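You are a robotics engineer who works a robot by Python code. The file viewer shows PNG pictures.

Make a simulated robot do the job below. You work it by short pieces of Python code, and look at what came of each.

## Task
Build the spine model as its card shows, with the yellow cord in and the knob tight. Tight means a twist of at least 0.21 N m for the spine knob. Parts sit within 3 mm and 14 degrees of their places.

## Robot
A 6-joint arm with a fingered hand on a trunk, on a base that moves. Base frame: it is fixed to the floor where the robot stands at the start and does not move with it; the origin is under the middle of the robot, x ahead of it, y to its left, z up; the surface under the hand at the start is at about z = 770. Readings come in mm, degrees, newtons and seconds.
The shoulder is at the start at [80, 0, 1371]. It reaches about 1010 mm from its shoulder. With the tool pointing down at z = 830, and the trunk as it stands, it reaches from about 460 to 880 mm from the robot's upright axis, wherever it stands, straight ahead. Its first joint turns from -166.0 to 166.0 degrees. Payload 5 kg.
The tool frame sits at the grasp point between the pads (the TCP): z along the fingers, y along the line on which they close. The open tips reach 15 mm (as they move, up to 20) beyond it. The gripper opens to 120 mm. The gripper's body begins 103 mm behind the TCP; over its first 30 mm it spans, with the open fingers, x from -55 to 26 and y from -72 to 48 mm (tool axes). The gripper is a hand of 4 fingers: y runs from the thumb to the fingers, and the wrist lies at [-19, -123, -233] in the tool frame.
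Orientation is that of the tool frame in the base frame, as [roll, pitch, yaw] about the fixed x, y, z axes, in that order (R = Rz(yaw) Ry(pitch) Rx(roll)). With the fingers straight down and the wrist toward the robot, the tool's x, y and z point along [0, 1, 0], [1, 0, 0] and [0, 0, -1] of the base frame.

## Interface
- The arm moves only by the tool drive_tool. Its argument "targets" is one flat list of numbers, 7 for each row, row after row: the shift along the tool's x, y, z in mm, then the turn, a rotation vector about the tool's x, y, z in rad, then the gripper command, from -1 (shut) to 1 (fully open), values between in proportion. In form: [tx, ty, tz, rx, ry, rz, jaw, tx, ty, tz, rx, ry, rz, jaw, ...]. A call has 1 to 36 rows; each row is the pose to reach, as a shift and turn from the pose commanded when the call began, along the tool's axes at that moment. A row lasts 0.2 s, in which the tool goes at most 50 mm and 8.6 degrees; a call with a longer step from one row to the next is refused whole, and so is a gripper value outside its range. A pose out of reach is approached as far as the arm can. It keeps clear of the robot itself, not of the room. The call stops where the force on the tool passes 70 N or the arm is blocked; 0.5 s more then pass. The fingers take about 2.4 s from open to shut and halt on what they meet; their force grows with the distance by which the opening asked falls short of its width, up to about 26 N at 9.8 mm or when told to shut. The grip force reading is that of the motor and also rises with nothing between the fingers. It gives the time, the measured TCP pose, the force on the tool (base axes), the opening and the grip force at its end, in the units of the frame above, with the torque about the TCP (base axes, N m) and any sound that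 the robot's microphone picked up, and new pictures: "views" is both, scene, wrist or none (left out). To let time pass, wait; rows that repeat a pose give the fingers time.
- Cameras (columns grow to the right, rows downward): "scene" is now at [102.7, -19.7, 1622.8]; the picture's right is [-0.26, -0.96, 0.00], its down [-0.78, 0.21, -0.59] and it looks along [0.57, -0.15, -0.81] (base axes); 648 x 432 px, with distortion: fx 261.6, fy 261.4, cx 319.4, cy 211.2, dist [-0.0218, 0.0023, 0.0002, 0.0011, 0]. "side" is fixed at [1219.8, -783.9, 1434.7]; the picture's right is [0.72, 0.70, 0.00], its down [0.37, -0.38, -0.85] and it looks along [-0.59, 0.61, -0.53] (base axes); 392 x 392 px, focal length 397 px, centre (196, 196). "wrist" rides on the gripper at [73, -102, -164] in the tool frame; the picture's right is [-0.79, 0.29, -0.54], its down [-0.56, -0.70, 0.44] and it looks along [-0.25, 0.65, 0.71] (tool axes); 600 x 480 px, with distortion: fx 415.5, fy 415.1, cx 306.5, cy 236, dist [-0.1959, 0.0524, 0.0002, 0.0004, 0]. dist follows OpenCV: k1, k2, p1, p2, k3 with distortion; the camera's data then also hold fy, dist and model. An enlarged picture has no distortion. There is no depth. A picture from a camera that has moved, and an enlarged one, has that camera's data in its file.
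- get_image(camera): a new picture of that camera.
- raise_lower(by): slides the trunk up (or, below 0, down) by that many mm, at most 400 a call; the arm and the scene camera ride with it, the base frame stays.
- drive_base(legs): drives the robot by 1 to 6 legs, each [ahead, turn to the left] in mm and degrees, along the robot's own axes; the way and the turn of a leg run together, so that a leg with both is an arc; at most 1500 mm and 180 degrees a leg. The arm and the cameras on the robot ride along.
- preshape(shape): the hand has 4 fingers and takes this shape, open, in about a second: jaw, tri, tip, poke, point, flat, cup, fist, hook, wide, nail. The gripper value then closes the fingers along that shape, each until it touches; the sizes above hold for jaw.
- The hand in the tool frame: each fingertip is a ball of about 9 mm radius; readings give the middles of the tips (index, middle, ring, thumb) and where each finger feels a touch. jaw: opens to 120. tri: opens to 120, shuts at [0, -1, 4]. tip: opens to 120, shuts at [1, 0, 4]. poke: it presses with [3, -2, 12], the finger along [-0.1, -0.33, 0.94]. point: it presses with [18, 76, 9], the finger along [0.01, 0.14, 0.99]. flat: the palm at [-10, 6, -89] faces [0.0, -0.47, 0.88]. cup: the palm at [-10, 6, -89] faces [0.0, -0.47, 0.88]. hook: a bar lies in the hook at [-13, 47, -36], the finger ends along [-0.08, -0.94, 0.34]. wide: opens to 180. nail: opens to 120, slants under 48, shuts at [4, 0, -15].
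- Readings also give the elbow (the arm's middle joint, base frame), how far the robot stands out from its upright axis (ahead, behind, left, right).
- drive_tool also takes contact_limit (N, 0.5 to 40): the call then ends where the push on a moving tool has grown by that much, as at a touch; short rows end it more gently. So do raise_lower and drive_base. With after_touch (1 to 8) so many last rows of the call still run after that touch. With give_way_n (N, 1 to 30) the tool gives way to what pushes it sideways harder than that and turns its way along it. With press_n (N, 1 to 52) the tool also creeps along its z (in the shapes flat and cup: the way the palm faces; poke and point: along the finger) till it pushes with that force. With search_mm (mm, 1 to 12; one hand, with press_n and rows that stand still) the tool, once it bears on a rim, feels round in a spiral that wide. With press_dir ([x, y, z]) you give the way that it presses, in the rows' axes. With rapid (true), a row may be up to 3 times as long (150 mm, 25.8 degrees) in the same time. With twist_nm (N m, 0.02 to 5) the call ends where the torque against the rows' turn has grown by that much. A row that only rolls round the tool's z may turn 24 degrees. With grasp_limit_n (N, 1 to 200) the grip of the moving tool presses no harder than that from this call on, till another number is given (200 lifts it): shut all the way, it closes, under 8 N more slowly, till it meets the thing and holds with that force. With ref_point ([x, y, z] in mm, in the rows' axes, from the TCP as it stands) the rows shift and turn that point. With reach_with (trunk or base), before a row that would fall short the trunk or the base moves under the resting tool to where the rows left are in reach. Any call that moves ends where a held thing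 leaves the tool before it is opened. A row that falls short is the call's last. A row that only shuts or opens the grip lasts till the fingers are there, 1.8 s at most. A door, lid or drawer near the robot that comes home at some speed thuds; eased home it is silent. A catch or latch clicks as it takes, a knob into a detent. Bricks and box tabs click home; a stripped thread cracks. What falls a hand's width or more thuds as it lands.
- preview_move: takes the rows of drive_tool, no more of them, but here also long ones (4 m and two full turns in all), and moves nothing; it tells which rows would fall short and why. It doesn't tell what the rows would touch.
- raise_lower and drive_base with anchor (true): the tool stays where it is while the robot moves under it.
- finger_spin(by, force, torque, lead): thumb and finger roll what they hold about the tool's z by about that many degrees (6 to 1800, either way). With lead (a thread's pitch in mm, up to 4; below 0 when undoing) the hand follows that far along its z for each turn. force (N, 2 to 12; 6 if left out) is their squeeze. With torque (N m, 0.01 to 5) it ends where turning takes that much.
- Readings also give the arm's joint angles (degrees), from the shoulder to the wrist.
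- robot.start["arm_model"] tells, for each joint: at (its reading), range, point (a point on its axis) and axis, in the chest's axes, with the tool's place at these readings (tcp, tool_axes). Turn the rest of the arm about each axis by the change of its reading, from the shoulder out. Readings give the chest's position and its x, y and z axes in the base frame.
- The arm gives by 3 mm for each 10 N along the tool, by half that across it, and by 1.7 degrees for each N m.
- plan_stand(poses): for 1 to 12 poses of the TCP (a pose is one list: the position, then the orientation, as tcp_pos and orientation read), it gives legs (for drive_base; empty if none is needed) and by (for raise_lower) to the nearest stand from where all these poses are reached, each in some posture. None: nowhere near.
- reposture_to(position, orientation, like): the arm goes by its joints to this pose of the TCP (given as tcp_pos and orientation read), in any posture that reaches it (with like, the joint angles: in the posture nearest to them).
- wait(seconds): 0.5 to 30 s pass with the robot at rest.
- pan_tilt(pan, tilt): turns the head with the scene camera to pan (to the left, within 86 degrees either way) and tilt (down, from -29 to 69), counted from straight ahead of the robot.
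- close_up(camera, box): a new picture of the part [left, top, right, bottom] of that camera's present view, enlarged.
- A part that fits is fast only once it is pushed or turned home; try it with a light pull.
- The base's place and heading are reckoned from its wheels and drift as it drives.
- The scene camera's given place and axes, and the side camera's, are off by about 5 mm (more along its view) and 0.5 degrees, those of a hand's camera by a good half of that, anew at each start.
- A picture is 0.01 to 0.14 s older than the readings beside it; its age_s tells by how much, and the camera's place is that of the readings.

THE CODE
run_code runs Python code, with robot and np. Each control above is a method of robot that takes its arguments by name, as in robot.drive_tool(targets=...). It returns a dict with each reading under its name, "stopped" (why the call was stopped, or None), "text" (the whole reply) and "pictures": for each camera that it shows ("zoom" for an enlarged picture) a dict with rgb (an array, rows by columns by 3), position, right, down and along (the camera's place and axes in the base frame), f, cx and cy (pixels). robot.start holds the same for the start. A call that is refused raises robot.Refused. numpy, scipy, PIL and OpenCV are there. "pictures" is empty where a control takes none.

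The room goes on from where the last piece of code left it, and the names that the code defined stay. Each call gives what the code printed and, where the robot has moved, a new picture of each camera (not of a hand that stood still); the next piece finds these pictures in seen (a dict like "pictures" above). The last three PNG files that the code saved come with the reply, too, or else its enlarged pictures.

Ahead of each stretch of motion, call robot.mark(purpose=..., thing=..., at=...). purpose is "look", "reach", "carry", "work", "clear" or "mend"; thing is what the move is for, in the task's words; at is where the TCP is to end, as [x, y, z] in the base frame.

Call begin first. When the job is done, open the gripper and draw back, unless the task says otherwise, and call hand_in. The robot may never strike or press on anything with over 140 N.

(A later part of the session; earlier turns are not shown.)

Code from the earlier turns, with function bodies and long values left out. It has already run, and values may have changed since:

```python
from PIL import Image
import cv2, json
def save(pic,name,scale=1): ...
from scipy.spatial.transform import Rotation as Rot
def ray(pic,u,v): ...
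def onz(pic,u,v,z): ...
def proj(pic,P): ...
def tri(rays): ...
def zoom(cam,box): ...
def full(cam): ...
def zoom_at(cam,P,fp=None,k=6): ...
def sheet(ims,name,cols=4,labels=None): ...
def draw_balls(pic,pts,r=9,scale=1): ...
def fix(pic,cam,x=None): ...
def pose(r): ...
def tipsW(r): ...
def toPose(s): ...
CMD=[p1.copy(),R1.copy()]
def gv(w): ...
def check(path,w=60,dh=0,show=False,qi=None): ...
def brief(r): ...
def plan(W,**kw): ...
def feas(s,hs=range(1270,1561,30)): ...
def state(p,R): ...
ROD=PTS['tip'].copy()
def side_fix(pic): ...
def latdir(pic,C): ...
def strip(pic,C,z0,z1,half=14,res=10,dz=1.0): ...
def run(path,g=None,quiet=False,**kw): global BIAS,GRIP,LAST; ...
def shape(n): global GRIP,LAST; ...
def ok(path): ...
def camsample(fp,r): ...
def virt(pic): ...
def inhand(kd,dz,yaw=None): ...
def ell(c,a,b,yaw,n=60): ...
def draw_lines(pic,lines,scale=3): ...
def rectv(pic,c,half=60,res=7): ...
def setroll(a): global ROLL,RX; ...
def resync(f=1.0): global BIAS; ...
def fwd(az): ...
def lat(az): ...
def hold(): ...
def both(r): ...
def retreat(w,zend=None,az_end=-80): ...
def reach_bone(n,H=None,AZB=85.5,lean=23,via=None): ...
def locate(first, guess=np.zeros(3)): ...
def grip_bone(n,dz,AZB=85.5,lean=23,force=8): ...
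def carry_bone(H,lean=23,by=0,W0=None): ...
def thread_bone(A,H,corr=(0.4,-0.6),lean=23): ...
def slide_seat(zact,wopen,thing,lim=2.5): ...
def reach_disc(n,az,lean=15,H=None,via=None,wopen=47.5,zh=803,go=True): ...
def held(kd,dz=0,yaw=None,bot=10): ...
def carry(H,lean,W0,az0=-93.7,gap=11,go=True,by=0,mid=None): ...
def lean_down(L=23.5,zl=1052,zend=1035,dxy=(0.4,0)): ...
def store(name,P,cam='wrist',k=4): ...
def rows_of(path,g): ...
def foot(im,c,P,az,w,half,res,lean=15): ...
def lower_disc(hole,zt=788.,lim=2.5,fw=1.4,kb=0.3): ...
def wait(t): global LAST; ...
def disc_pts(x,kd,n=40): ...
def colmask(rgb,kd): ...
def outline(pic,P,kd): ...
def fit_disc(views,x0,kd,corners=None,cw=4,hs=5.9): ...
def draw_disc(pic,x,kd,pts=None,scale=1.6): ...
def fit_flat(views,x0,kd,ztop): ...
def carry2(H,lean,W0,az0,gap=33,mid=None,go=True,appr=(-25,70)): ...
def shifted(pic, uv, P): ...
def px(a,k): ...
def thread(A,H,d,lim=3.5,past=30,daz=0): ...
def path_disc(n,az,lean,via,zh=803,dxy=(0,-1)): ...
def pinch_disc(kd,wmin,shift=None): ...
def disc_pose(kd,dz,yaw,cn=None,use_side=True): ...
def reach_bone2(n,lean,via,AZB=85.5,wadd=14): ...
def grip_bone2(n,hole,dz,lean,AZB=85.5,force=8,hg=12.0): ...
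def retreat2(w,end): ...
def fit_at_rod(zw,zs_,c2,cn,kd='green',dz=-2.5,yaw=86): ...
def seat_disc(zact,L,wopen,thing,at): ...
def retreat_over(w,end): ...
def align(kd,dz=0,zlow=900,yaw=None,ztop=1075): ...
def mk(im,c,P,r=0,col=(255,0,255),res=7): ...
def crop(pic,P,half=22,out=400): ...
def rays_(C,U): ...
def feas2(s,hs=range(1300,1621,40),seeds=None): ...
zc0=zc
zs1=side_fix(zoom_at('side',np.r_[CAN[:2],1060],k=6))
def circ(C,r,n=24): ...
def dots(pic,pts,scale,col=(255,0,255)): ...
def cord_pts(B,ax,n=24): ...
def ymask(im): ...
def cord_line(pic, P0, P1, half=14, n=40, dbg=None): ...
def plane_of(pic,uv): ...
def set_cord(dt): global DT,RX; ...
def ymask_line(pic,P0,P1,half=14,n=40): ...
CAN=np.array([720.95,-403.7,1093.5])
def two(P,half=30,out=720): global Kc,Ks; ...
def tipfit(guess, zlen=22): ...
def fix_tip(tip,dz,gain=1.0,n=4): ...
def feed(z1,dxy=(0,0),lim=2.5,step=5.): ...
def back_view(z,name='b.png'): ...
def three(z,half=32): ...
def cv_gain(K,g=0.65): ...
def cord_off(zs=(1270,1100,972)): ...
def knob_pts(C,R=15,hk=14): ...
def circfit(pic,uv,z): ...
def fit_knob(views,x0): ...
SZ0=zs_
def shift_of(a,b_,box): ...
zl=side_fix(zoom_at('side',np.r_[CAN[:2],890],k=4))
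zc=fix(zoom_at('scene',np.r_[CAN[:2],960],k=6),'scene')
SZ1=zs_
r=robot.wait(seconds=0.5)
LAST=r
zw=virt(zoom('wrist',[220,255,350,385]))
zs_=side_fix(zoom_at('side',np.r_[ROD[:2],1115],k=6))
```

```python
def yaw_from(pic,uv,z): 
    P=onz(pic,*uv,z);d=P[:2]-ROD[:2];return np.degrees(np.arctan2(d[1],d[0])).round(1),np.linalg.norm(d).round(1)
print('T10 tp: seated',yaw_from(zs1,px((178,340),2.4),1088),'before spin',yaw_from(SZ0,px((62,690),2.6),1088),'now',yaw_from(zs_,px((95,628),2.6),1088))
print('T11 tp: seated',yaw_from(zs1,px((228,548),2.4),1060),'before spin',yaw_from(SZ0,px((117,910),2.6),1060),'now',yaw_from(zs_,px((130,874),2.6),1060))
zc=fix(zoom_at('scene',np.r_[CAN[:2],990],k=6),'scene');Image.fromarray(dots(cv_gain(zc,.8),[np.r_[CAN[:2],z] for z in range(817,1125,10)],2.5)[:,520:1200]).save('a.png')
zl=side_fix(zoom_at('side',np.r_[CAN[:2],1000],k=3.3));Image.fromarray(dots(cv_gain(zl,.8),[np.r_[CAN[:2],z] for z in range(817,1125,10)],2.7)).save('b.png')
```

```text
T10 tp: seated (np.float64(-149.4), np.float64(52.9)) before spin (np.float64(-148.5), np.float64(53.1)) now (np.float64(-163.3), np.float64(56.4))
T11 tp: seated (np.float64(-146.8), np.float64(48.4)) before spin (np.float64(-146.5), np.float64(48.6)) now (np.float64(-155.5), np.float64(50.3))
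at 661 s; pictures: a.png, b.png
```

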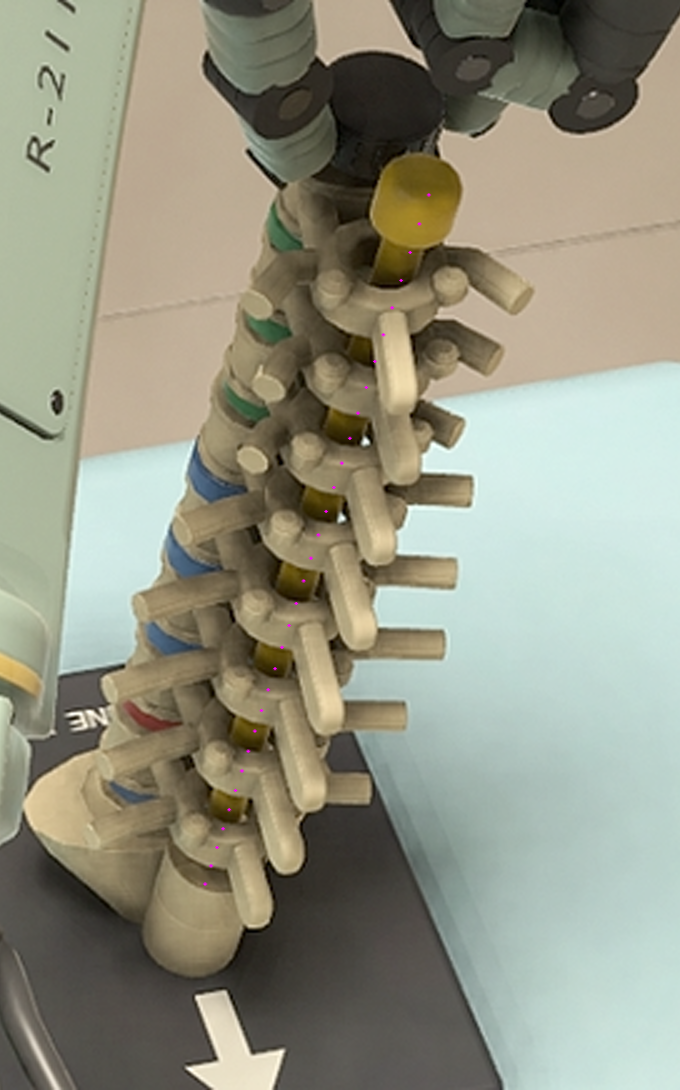

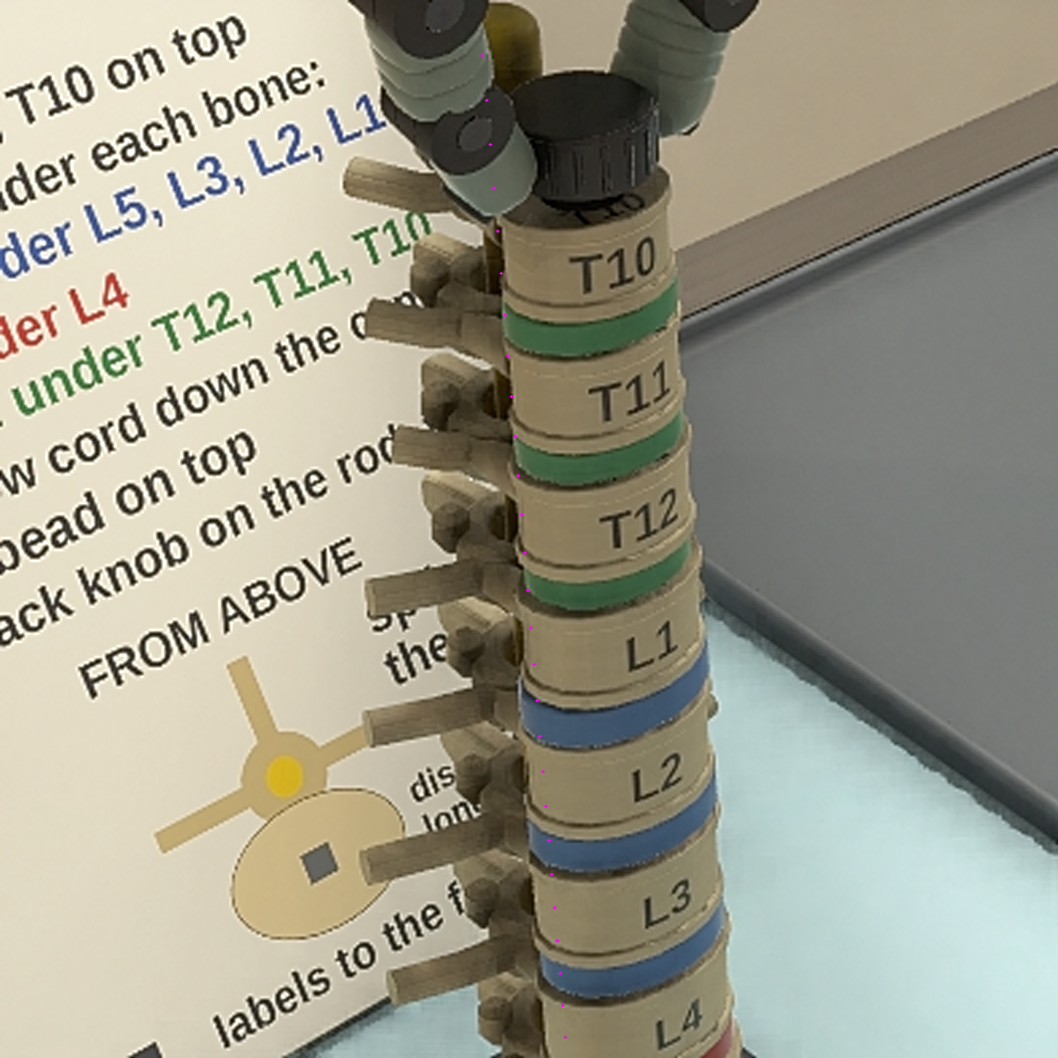

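```python
def line_yaw(pic,a,b_,z):
    A_,B_=onz(pic,*a,z),onz(pic,*b_,z);d=A_-B_;m=(A_+B_)/2-ROD
    return dict(yaw=round(np.degrees(np.arctan2(d[1],d[0]))-90+3.8,1),L=round(np.linalg.norm(d),1),mid=m[:2].round(1),yaw_mid=round(np.degrees(np.arctan2(-m[1],-m[0]))+3.8,1))
zt=fix(zoom_at('scene',np.r_[CAN[:2],1075],k=6),'scene');P=np.r_[CAN[:2],1080.]
K1=crop(cv_gain(zt,.8),P,55,700);K0_=crop(cv_gain(zc0,1.2),P,55,700);sheet([K0_['rgb'],K1['rgb']],'a.png',2)
```

```text
at 661 s; pictures: a.png
```

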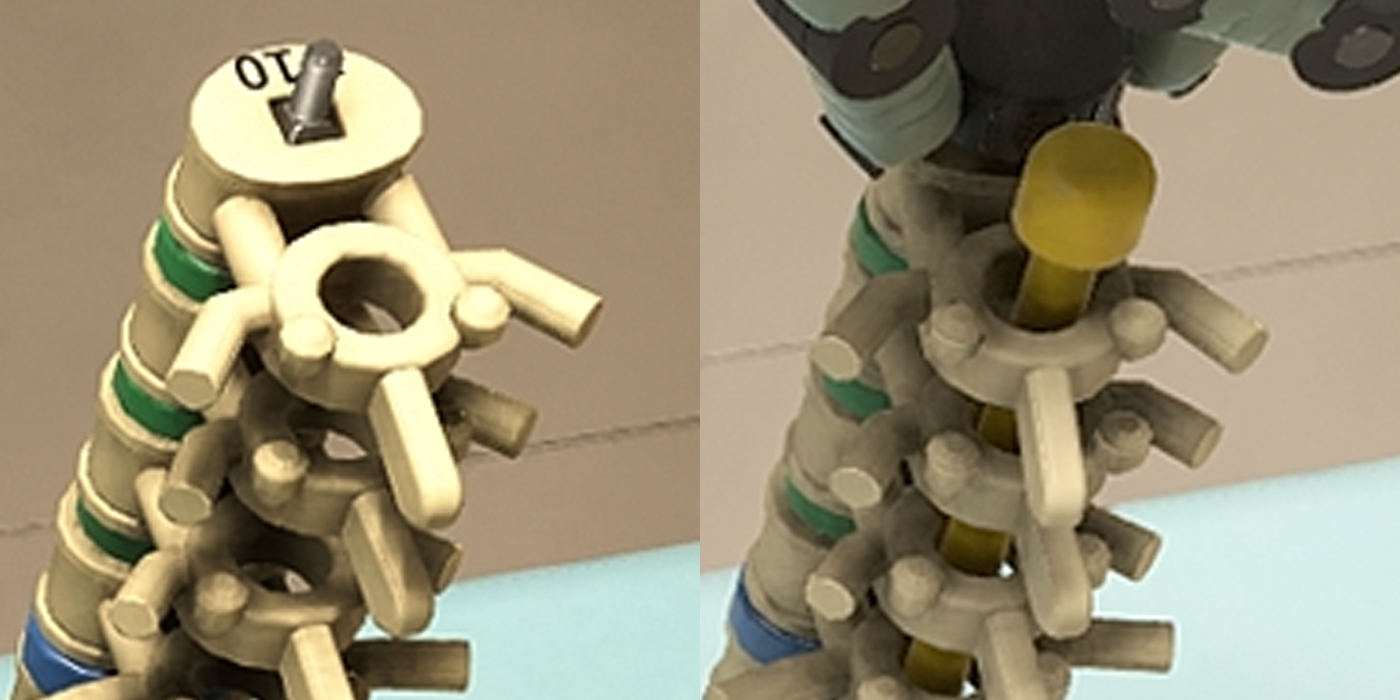

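```python
print('T10 seated',line_yaw(K0_,(191,385),(586,321),1088))
print('T10 now   ',line_yaw(K1,(137,358),(549,352),1088))
print('T11 seated',line_yaw(K0_,(185,503),(524,433),1060))
print('T11 now   ',line_yaw(K1,(156,487),(508,445),1060))
print('T12 seated',line_yaw(K0_,(137,616),(451,568),1030))
print('T12 now   ',line_yaw(K1,(131,599),(450,558),1030))
print('tp tri',tri([ray(K1,549,352),ray(zs_,*px((95,628),2.6))]),tri([ray(K0_,586,321),ray(zs1,*px((178,340),2.4))]))
print('bead top',tri([ray(K1,392,170),ray(zs_,*px((357,356),2.6))]))
```

```text
T10 seated {'yaw': np.float64(0.2), 'L': np.float64(61.9), 'mid': array([-38.9,   1.3]), 'yaw_mid': np.float64(1.9)}
T10 now    {'yaw': np.float64(-10.7), 'L': np.float64(61.8), 'mid': array([-36.8,   7.6]), 'yaw_mid': np.float64(-7.9)}
T11 seated {'yaw': np.float64(3.0), 'L': np.float64(55.7), 'mid': array([-37.1,  -0.8]), 'yaw_mid': np.float64(5.1)}
T11 now    {'yaw': np.float64(-3.2), 'L': np.float64(55.8), 'mid': array([-36.7,   3. ]), 'yaw_mid': np.float64(-0.9)}
T12 seated {'yaw': np.float64(-0.8), 'L': np.float64(51.6), 'mid': array([-35.5,   1.5]), 'yaw_mid': np.float64(1.4)}
T12 now    {'yaw': np.float64(-2.7), 'L': np.float64(52.1), 'mid': array([-35.2,   2.7]), 'yaw_mid': np.float64(-0.6)}
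tp tri (array([ 703.69, -425.7 , 1092.15]), [0.37986236361716696, 0.3798623636171822]) (array([ 708.84, -434.12, 1089.9 ]), [0.3323021402735517, 0.3323021402733716])
bead top (array([ 720.36, -399.37, 1123.06]), [0.865898104978873, 0.8658981049787564])
at 661 s; pictures: none, as the robot has not moved
```

```python
CMD[:]=[pose(LAST)[0],pose(LAST)[1]];BIAS=np.zeros(3);GRIP=-1.0
robot.mark(purpose='work',thing='spine knob',at=[float(ROD[0]),float(ROD[1]),1115.])
def turn_rows(degs):
    p0,R0=CMD[0].copy(),CMD[1].copy();c=p0+R0@np.array([0.6,-0.5,4]);out=[]
    for a in degs:
        Q=Rot.from_euler('z',-a,degrees=True).as_matrix();out.append((c+Q@(p0-c),Q@R0))
    return out
r=run(hold(),-1,grasp_limit_n=20);print(r.get('touch'))
P=turn_rows(np.arange(2.5,35.1,2.5));T=check(P[::4]+P[-1:],w=24);assert ok(P)
r=run(P,-1,twist_nm=0.27);print(r['text'][:900])
zw=virt(zoom('wrist',[220,255,350,385]));zs_=side_fix(zoom_at('side',np.r_[ROD[:2],1115],k=6))
save(cv_gain(zw),'a.png',1.6);save(cv_gain(zs_),'b.png',2.6)
```

```text
t 661.3 stopped None | pinch [ 750.39 -407.61 1111.78  -89.9    -0.1 ] | err [-0.4 -0.2 -0.2] [0. 0. 0.] | F [-1.3, 1.0, 0.1] T [-0.01, 0.0, -0.01] | w 23.4 19.8 | tips [0.8, 19.9, 4.9] [0.3, -21.9, 3.9] | h 1531.1 q [ 27.  39.   0.  76. -34. -94.  54.]
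[[1.6, 13.9, 4.0], None, None, [1.6, -15.9, 4.8]]
rows 5 ikerr 0.0 j4min 50 j6min -106 armaxis-card 238 hand-card 262 hand-rod 3 lowest 1101
t 665.9 stopped None | pinch [ 751.62 -406.88 1112.38 -124.3    -0.4 ] | err [0.62 0.39 0.4 ] [0.25 0.19 0.6 ] | F [-2.1, 2.5, 0.6] T [0.07, 0.02, 0.17] | w 22.1 20.0 | tips [3.5, 19.2, 5.1] [0.1, -21.5, 2.3] | h 1531.1 q [  25.   52.    0.   50.  -40. -106.   89.]
time_s: 665.9
tcp_pos: [751.0, -407.3, 1116.4]
orientation: [178.5, 0.4, -34.3]
contact_force: [-2.1, 2.5, 0.6]
ft_torque: [0.07, 0.02, 0.17]
width: 22.1
gripper_force: 20.0
shape: tip
fingertips: [[3.5, 19.2, 5.1], [-10.8, -2.4, -70.3], [-32.8, -4.8, -78.3], [0.1, -21.5, 2.3]]
touch: [[2.8, 13.4, 3.9], -, -, [0.8, -15.2, 3.6]]
joint angles: [24.9, 52.1, 0.0, 50.3, -39.6, -105.7, 89.2]
elbow: [501.7, -146.9, 1311.1]
joints allow a turn about the tool's z of: [10.0, -180.0]
trunk travel left (down, up): [-810.0, 30.0]
robot x, y, heading: [108.5, 0.9, -0.1]
stands out: [794.0, 296.0, 338.0, 456.0]
chest position: [108.5, -0.1, 1531.1]
chest axes: [[1.0, -0.0017, -0.0002], [0.0017, 1.0, -0.0002], [0.0002, 0.0002, 1.0]]
head pan, tilt: [-15.3, 54.0]
at 666 s; pictures: scene, wrist, side, a.png, b.png
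```

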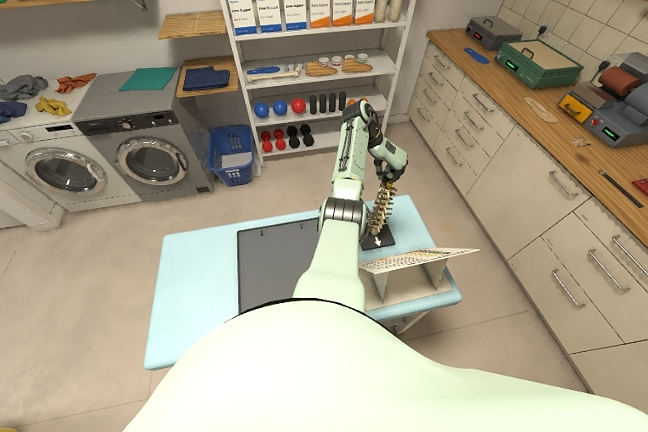

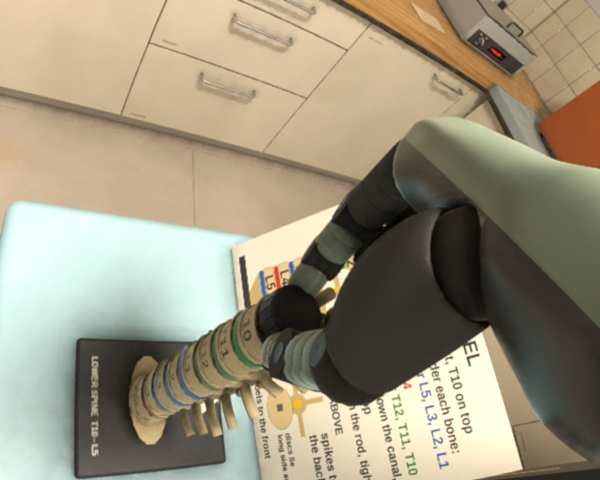

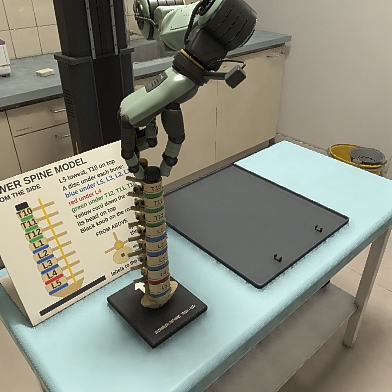

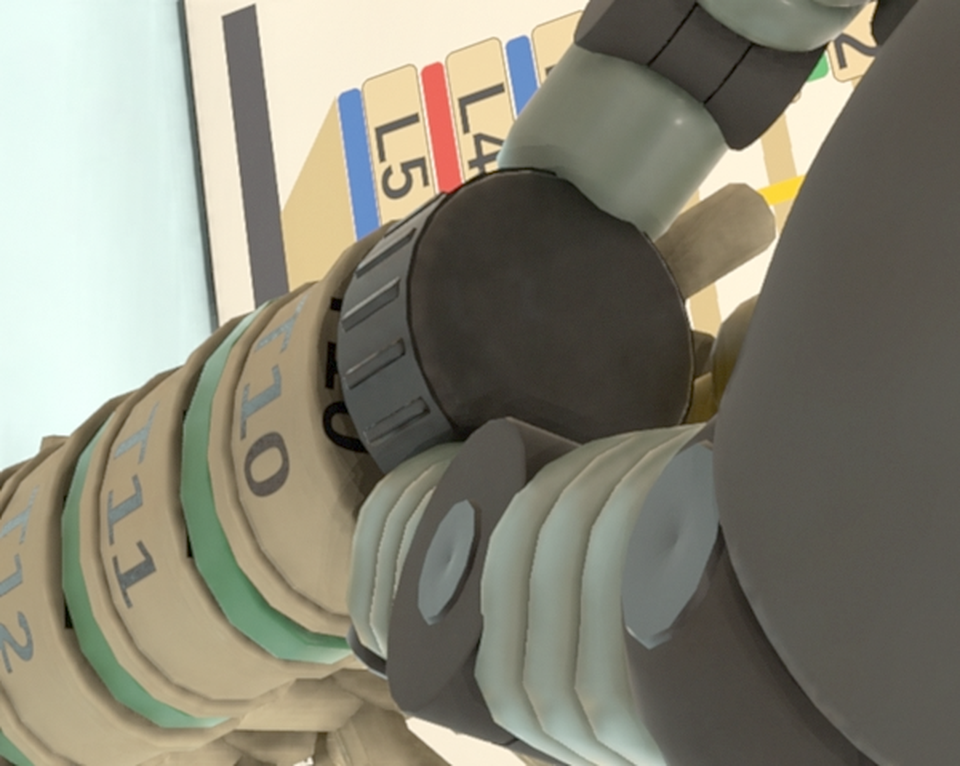

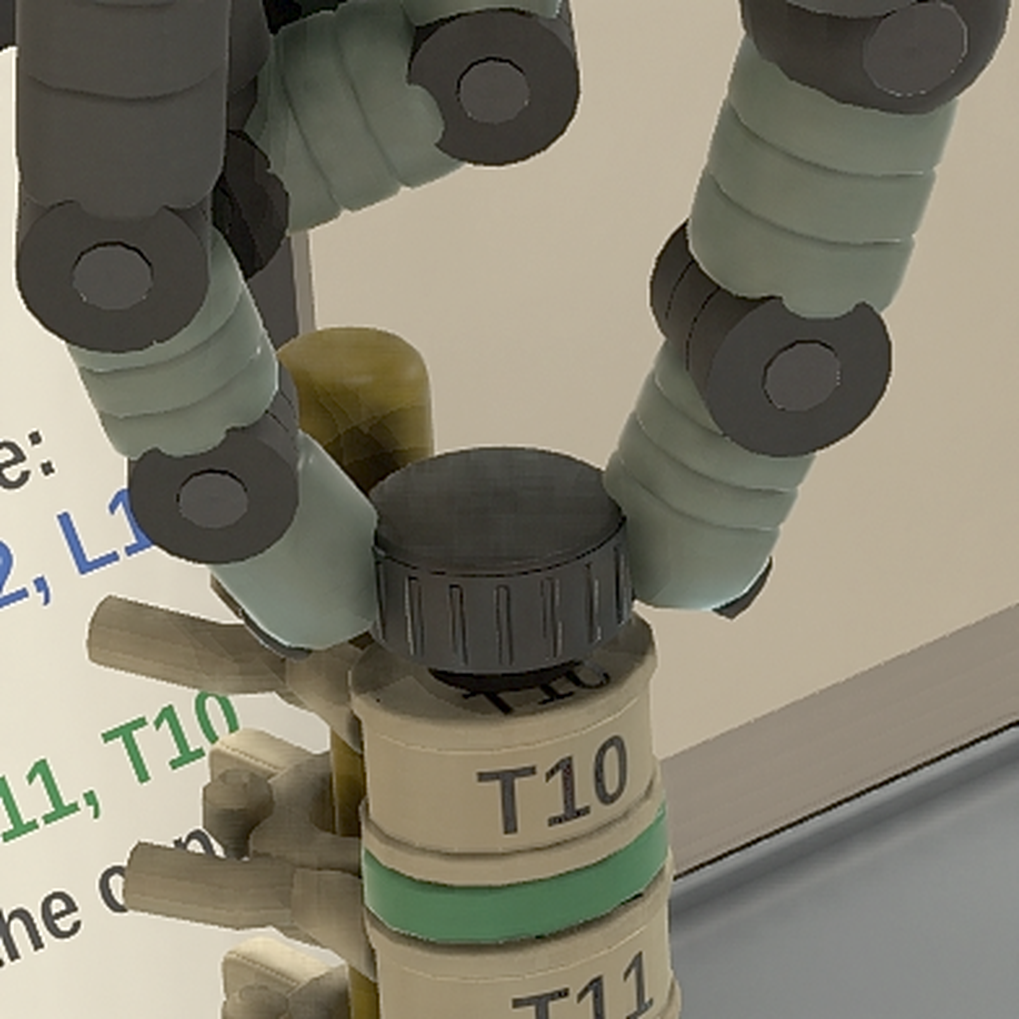

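```python
zc=fix(zoom_at('scene',np.r_[CAN[:2],980],k=6),'scene')
im,u,zz=strip(cv_gain(zc,.7),np.r_[CAN[:2],0],1130,800) if False else (None,None,None)
n,dv=latdir(zc,CAN);print(n)
zz=np.arange(1135,785,-.25);u=np.arange(-25,25,.1)
U,Z=np.meshgrid(u,zz);P=np.c_[CAN[0]+U.ravel()*n[0],CAN[1]+U.ravel()*n[1],Z.ravel()]
uv=proj(zc,P).astype(np.float32).reshape(len(zz),len(u),2);im=cv2.remap(cv_gain(zc,.7)['rgb'],uv[...,0],uv[...,1],cv2.INTER_CUBIC)
for a in (-5,0,5): im[::12,int((a+25)*10)]=(255,0,255)
Image.fromarray(np.concatenate([im[:700],im[700:1400]],1)).save('a.png')
```

```text
[-0.61 -0.8   0.  ]
at 666 s; pictures: a.png
```

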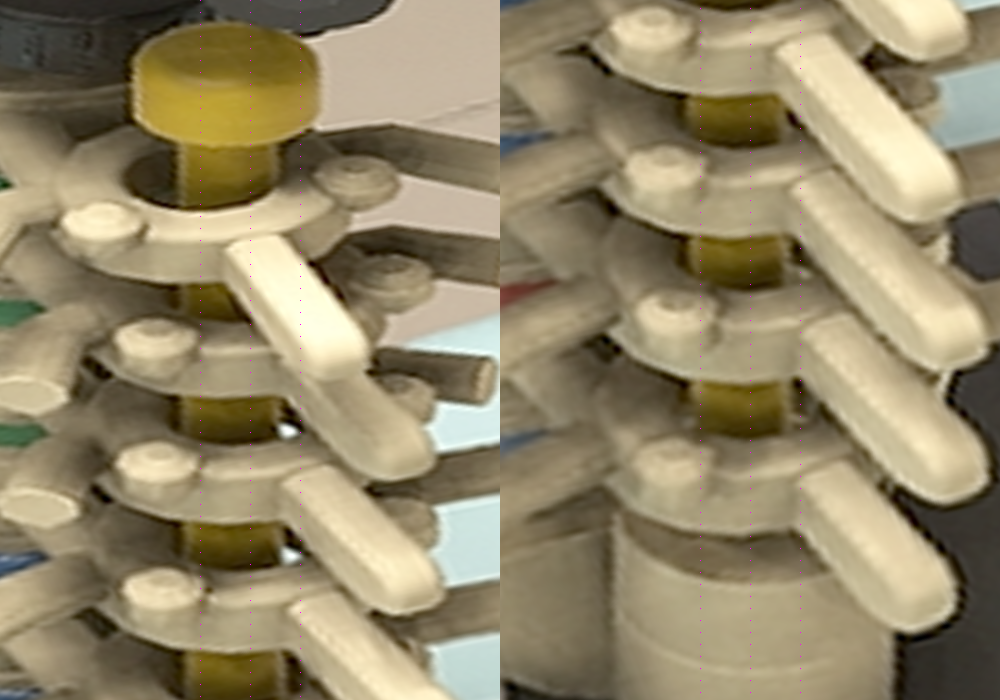

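```python
tipS,e=tri([ray(zs1,*px((272,226),2.4)),ray(K0_,438,500)]);d=tipS-ROD;print(tipS,e,np.linalg.norm(d[:2]),np.degrees(np.arctan2(d[1],d[0])))
for z in (1093,1090): 
    p=onz(K0_,400,377,z)-ROD;print('root',z,np.linalg.norm(p[:2]),np.degrees(np.arctan2(p[1],p[0])))
zt=fix(zoom_at('scene',np.r_[CAN[:2],1075],k=6),'scene');K1=crop(cv_gain(zt,.8),np.r_[CAN[:2],1080.],55,700)
def polar(r_,a,z): return np.r_[ROD[:2]+r_*np.array([np.cos(np.radians(a)),np.sin(np.radians(a))]),z]
for a in (146,148,150): print(a,proj(K1,polar(55,a,1088)))
im=draw_balls(K1,[polar(55,148,1088)]);q=dict(K1);q['rgb']=im
Image.fromarray(dots(q,[polar(r_,165.5,z) for r_,z in ((43,1093),(50,1090),(55,1088),(62,1085))]+[polar(48,127.5,1091)],1.3)).save('a.png')
for az in (-90,-60,-32,-15): print(az,feas(np.r_[ROD[:2],1088,az,0],[1531]))
```

```text
[ 686.29 -401.73 1084.22] [0.8661780583546571, 0.8661780583546713] 65.17432189590409 176.68234344322332
root 1093 47.91679548063563 174.15412413012228
root 1090 45.41184360932703 176.15977748389375
146 [[223.08 431.21]]
148 [[235.98 434.22]]
150 [[248.96 436.89]]
-90 [(1531, -91, 328, 231)]
-60 [(1531, -81, 288, 209)]
-32 [(1531, -77, 271, 201)]
-15 [(1531, -79, 271, 203)]
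at 666 s; pictures: a.png
```

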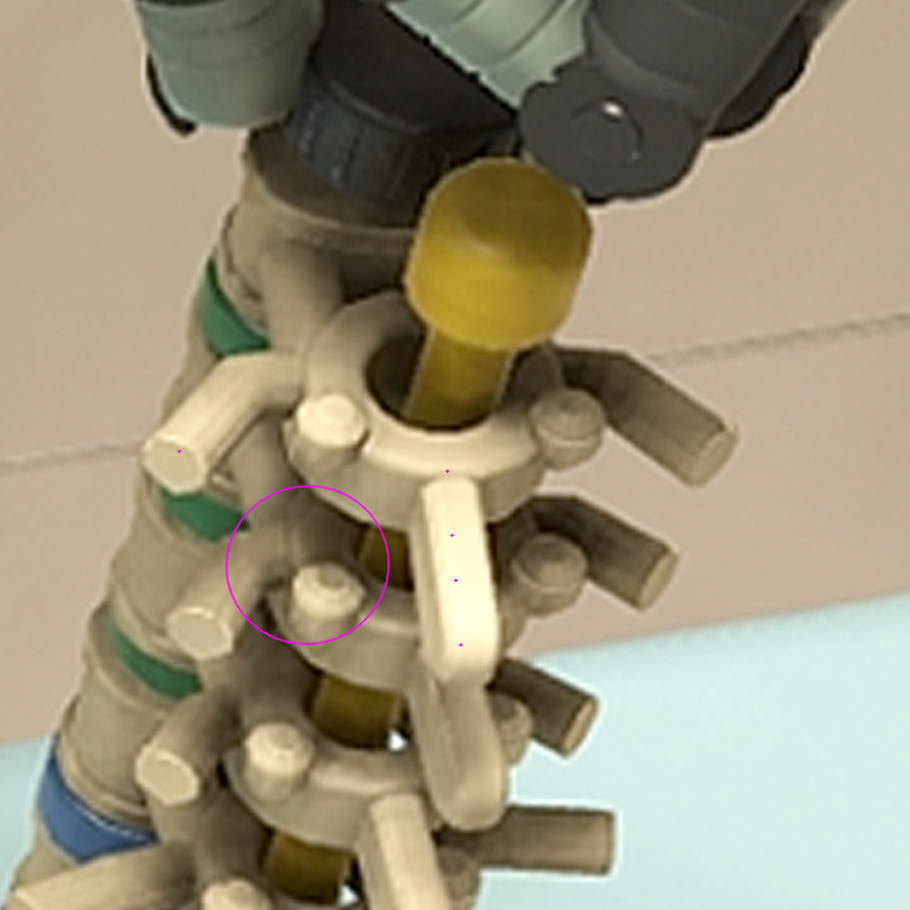

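```python
robot.mark(purpose='mend',thing='bone T10',at=[float(ROD[0]),float(ROD[1]),1089.])
r=run(hold(),gv(42),grasp_limit_n=20);print(r.get('touch'));assert not r.get('touch')
s=state(*CMD);xy=np.array([751.0,-406.5])
path=plan([np.r_[s[:2],s[2]+12,s[3]+8,0],np.r_[xy,1138,-85,0],np.r_[xy,1140,-33,0]],ramp_in=2,ramp_out=2);assert ok(path)
r=run(path,np.linspace(GRIP,.5,len(path)))
shape('jaw');print(LAST['fingertips'],tipsW(LAST)-ROD*[1,1,0])
zt=fix(zoom_at('scene',np.r_[CAN[:2],1095],k=6),'scene');save(zt,'a.png',1.6)
zw=virt(full('wrist'));Image.fromarray(draw_balls(zw,[polar(58,147,1085)-BIAS],scale=1.5)).save('b.png')
```

```text
t 667.6 stopped None | pinch [ 751.42 -407.79 1112.88 -125.     -0.4 ] | err [ 0.42 -0.51  0.9 ] [ 0.25  0.19 -0.1 ] | F [-0.1, 0.6, 0.4] T [0.0, 0.0, 0.0] | w 41.5 0.2 | tips [1.2, 29.8, 5.0] [0.1, -31.6, 4.1] | h 1531.2 q [  25.   52.    0.   50.  -40. -106.   90.]
None
t 670.8 stopped None | pinch [ 751.8  -406.2  1139.67  -33.     -0.2 ] | err [ 0.8   0.32 -0.32] [-0.28 -0.06  0.  ] | F [-0.4, -0.8, 0.7] T [0.0, 0.02, 0.02] | w 93.0 0.0 | tips [-0.3, 54.5, 4.7] [0.0, -54.4, 3.1] | h 1531.2 q [ 38.  34.   0.  89.   3. -85.  -4.]
[[8.0, 68.5, 4.2], [-14.2, 59.8, 4.9], [-34.7, 60.6, 2.0], [0.4, -69.9, 2.3]] [[  62.59  -32.07 1141.8 ]
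 [  43.2   -45.93 1140.82]
 [  32.59  -63.48 1143.78]
 [ -57.49   37.13 1138.64]]
at 672 s; pictures: scene, wrist, side, a.png, b.png
```

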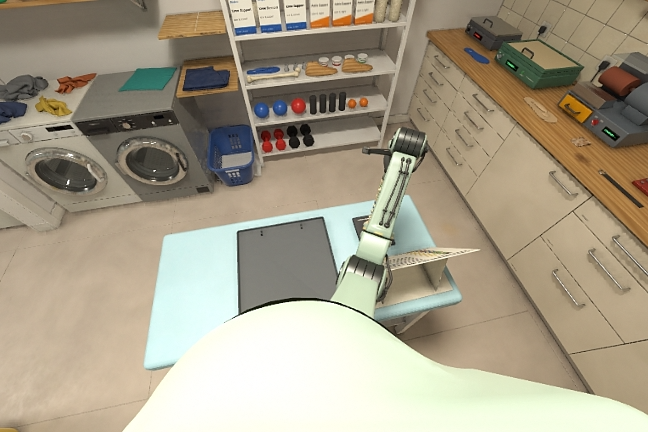

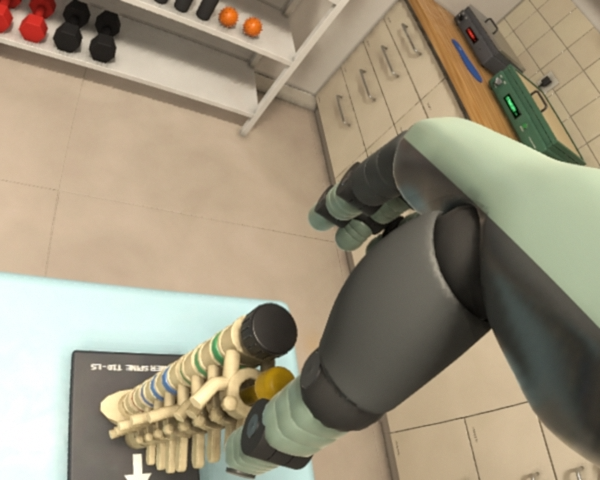

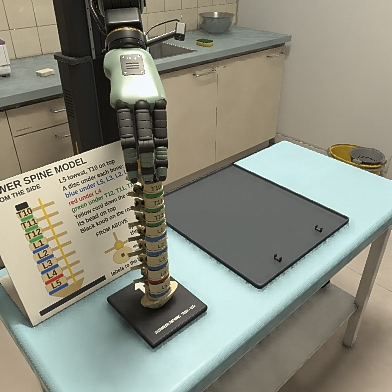

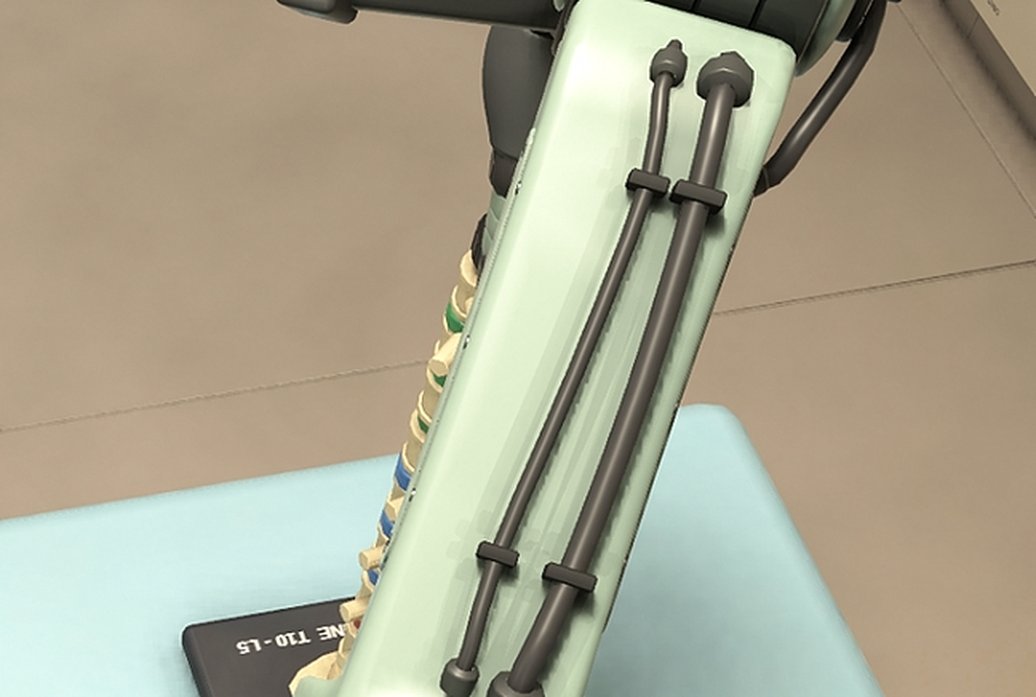

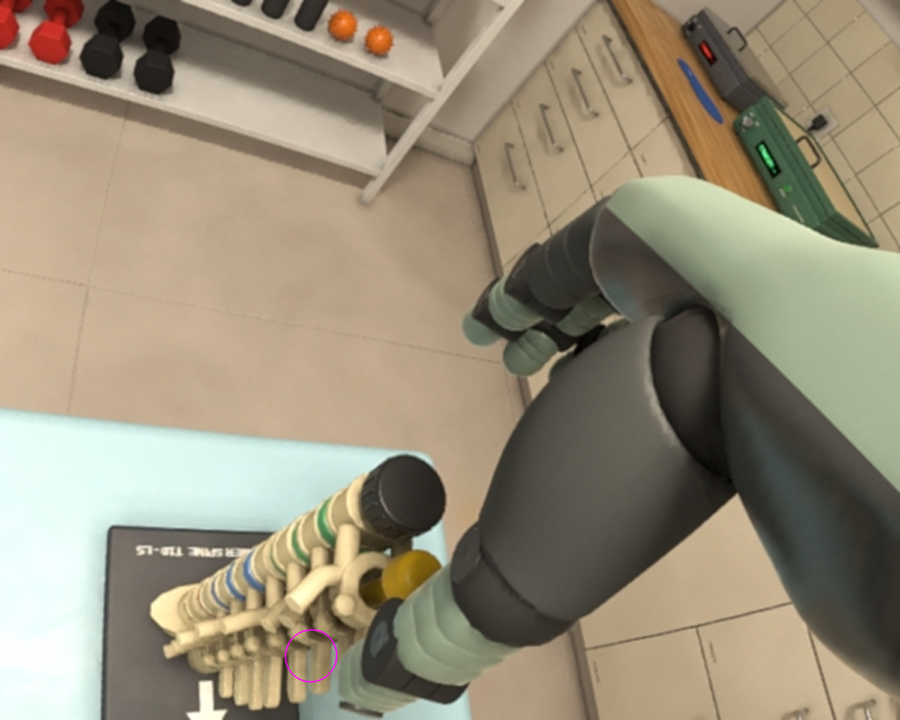

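```python
s=state(*CMD);zs=[1137,1131,1125,1119,1113,1108,1103,1098,1093,1089,1086.5]
P=[toPose(np.r_[s[:2],z,-33,0]) for z in zs];T=check(P[::5],w=98);assert ok(P)
r=run(P,gv(99),contact_limit=2.5);print(r.get('touch'));tw=tipsW(r)-ROD*[1,1,0];print(tw,np.linalg.norm(tw[3,:2]),np.degrees(np.arctan2(tw[3,1],tw[3,0])))
WB=virt(zoom('wrist',[150,260,400,480]));save(WB,'a.png',1.5);SB=side_fix(zoom_at('side',np.r_[CAN[:2],1090],k=5));save(SB,'b.png',2.2)
```

```text
rows 3 ikerr 0.0 j4min 85 j6min -85 armaxis-card 201 hand-card 227 hand-rod -1 lowest 1075
t 677.2 stopped None | pinch [ 751.91 -405.8  1086.47  -33.1    -0.1 ] | err [ 0.9   0.72 -0.02] [-0.25 -0.2  -0.1 ] | F [-0.1, 0.8, -0.3] T [0.01, -0.02, -0.01] | w 100.8 0.1 | tips [8.4, 58.6, 5.3] [0.1, -60.4, 4.6] | h 1531.2 q [ 38.  31.   0.  85.   3. -77.  -5.]
None
[[  54.75  -25.95 1087.34]
 [  42.16  -44.6  1089.06]
 [  30.49  -62.05 1093.09]
 [ -49.43   32.05 1083.69]] 58.9079715611362 147.04275131856357
at 677 s; pictures: scene, wrist, side, a.png, b.png
```

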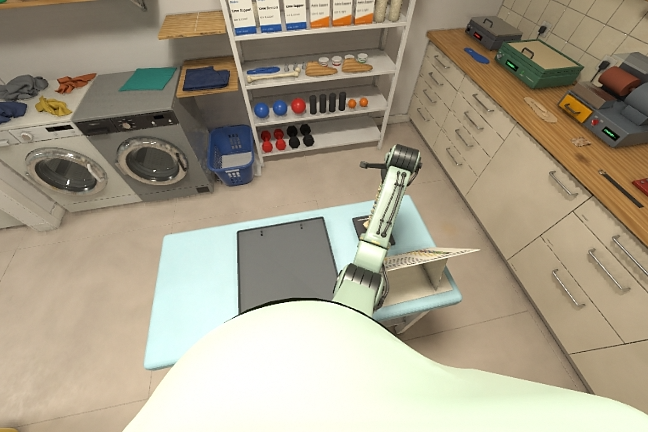

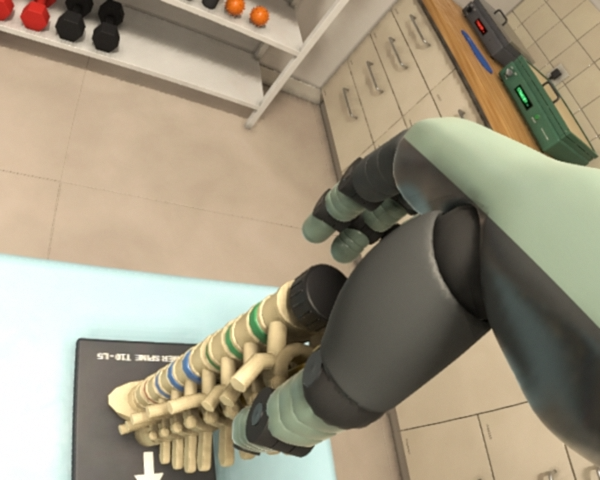

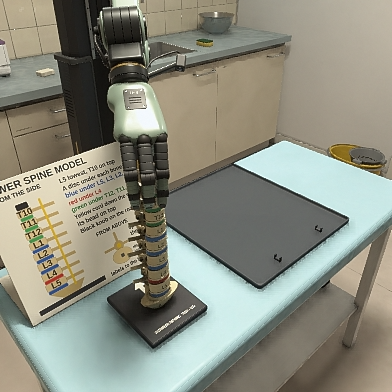

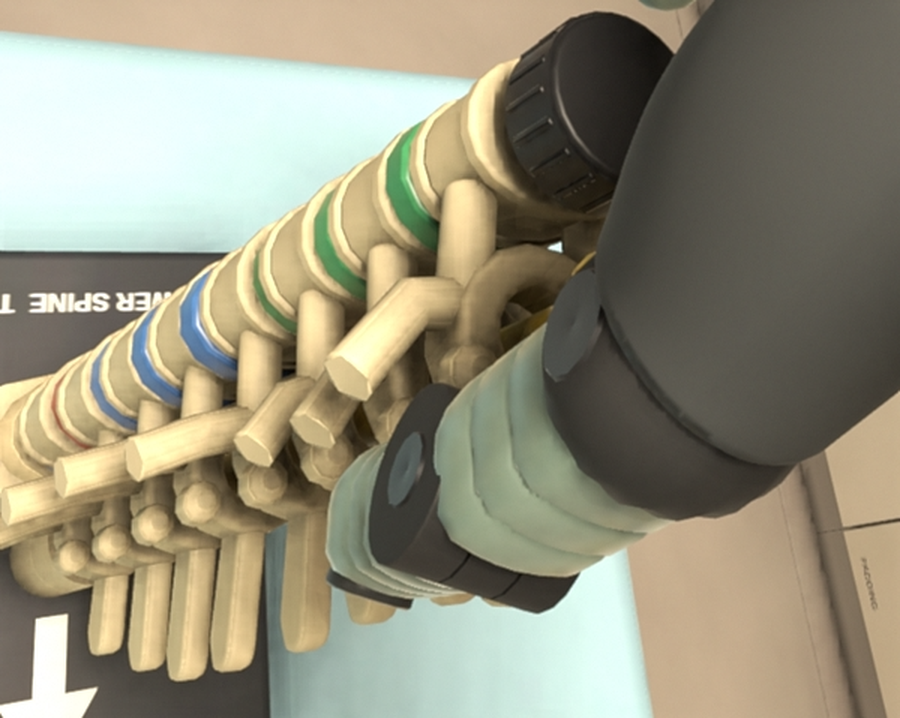

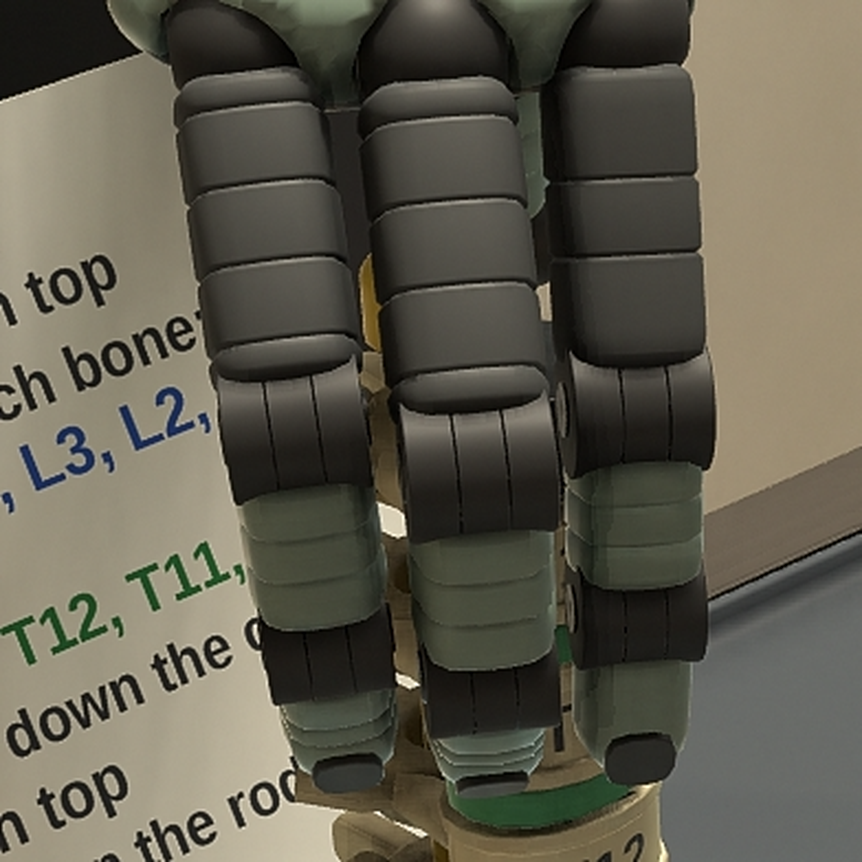

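```python
P=turn_rows(-np.r_[2,4,np.arange(5.5,17.1,1.15)])
r=run(P,contact_limit=7);print(r.get('touch'));tw=tipsW(r)-ROD*[1,1,0];print(tw[3],np.linalg.norm(tw[3,:2]),np.degrees(np.arctan2(tw[3,1],tw[3,0])))
WA=virt(zoom('wrist',[150,260,400,480]));save(WA,'a.png',1.5);SA=side_fix(zoom_at('side',np.r_[CAN[:2],1090],k=5));save(SA,'b.png',2.2)
zl=side_fix(zoom_at('side',np.r_[CAN[:2],890],k=4));save(zl,'c.png',2.4)
```

```text
t 680.2 stopped None | pinch [ 751.93 -404.43 1085.08  -16.3    -0.1 ] | err [ 0.89  2.19 -1.42] [-0.07  0.12 -0.3 ] | F [1.0, 5.5, -0.3] T [0.0, 0.02, -0.28] | w 98.4 0.0 | tips [8.4, 58.6, 5.3] [2.5, -59.4, 3.8] | h 1531.5 q [ 42.  34.   0.  81.  16. -79. -23.]
[None, None, None, [-5.8, -57.9, 2.7]]
[ -55.03   19.63 1083.54] 58.42818010119973 160.3734181111751
at 680 s; pictures: scene, wrist, side, a.png, b.png, c.png
```

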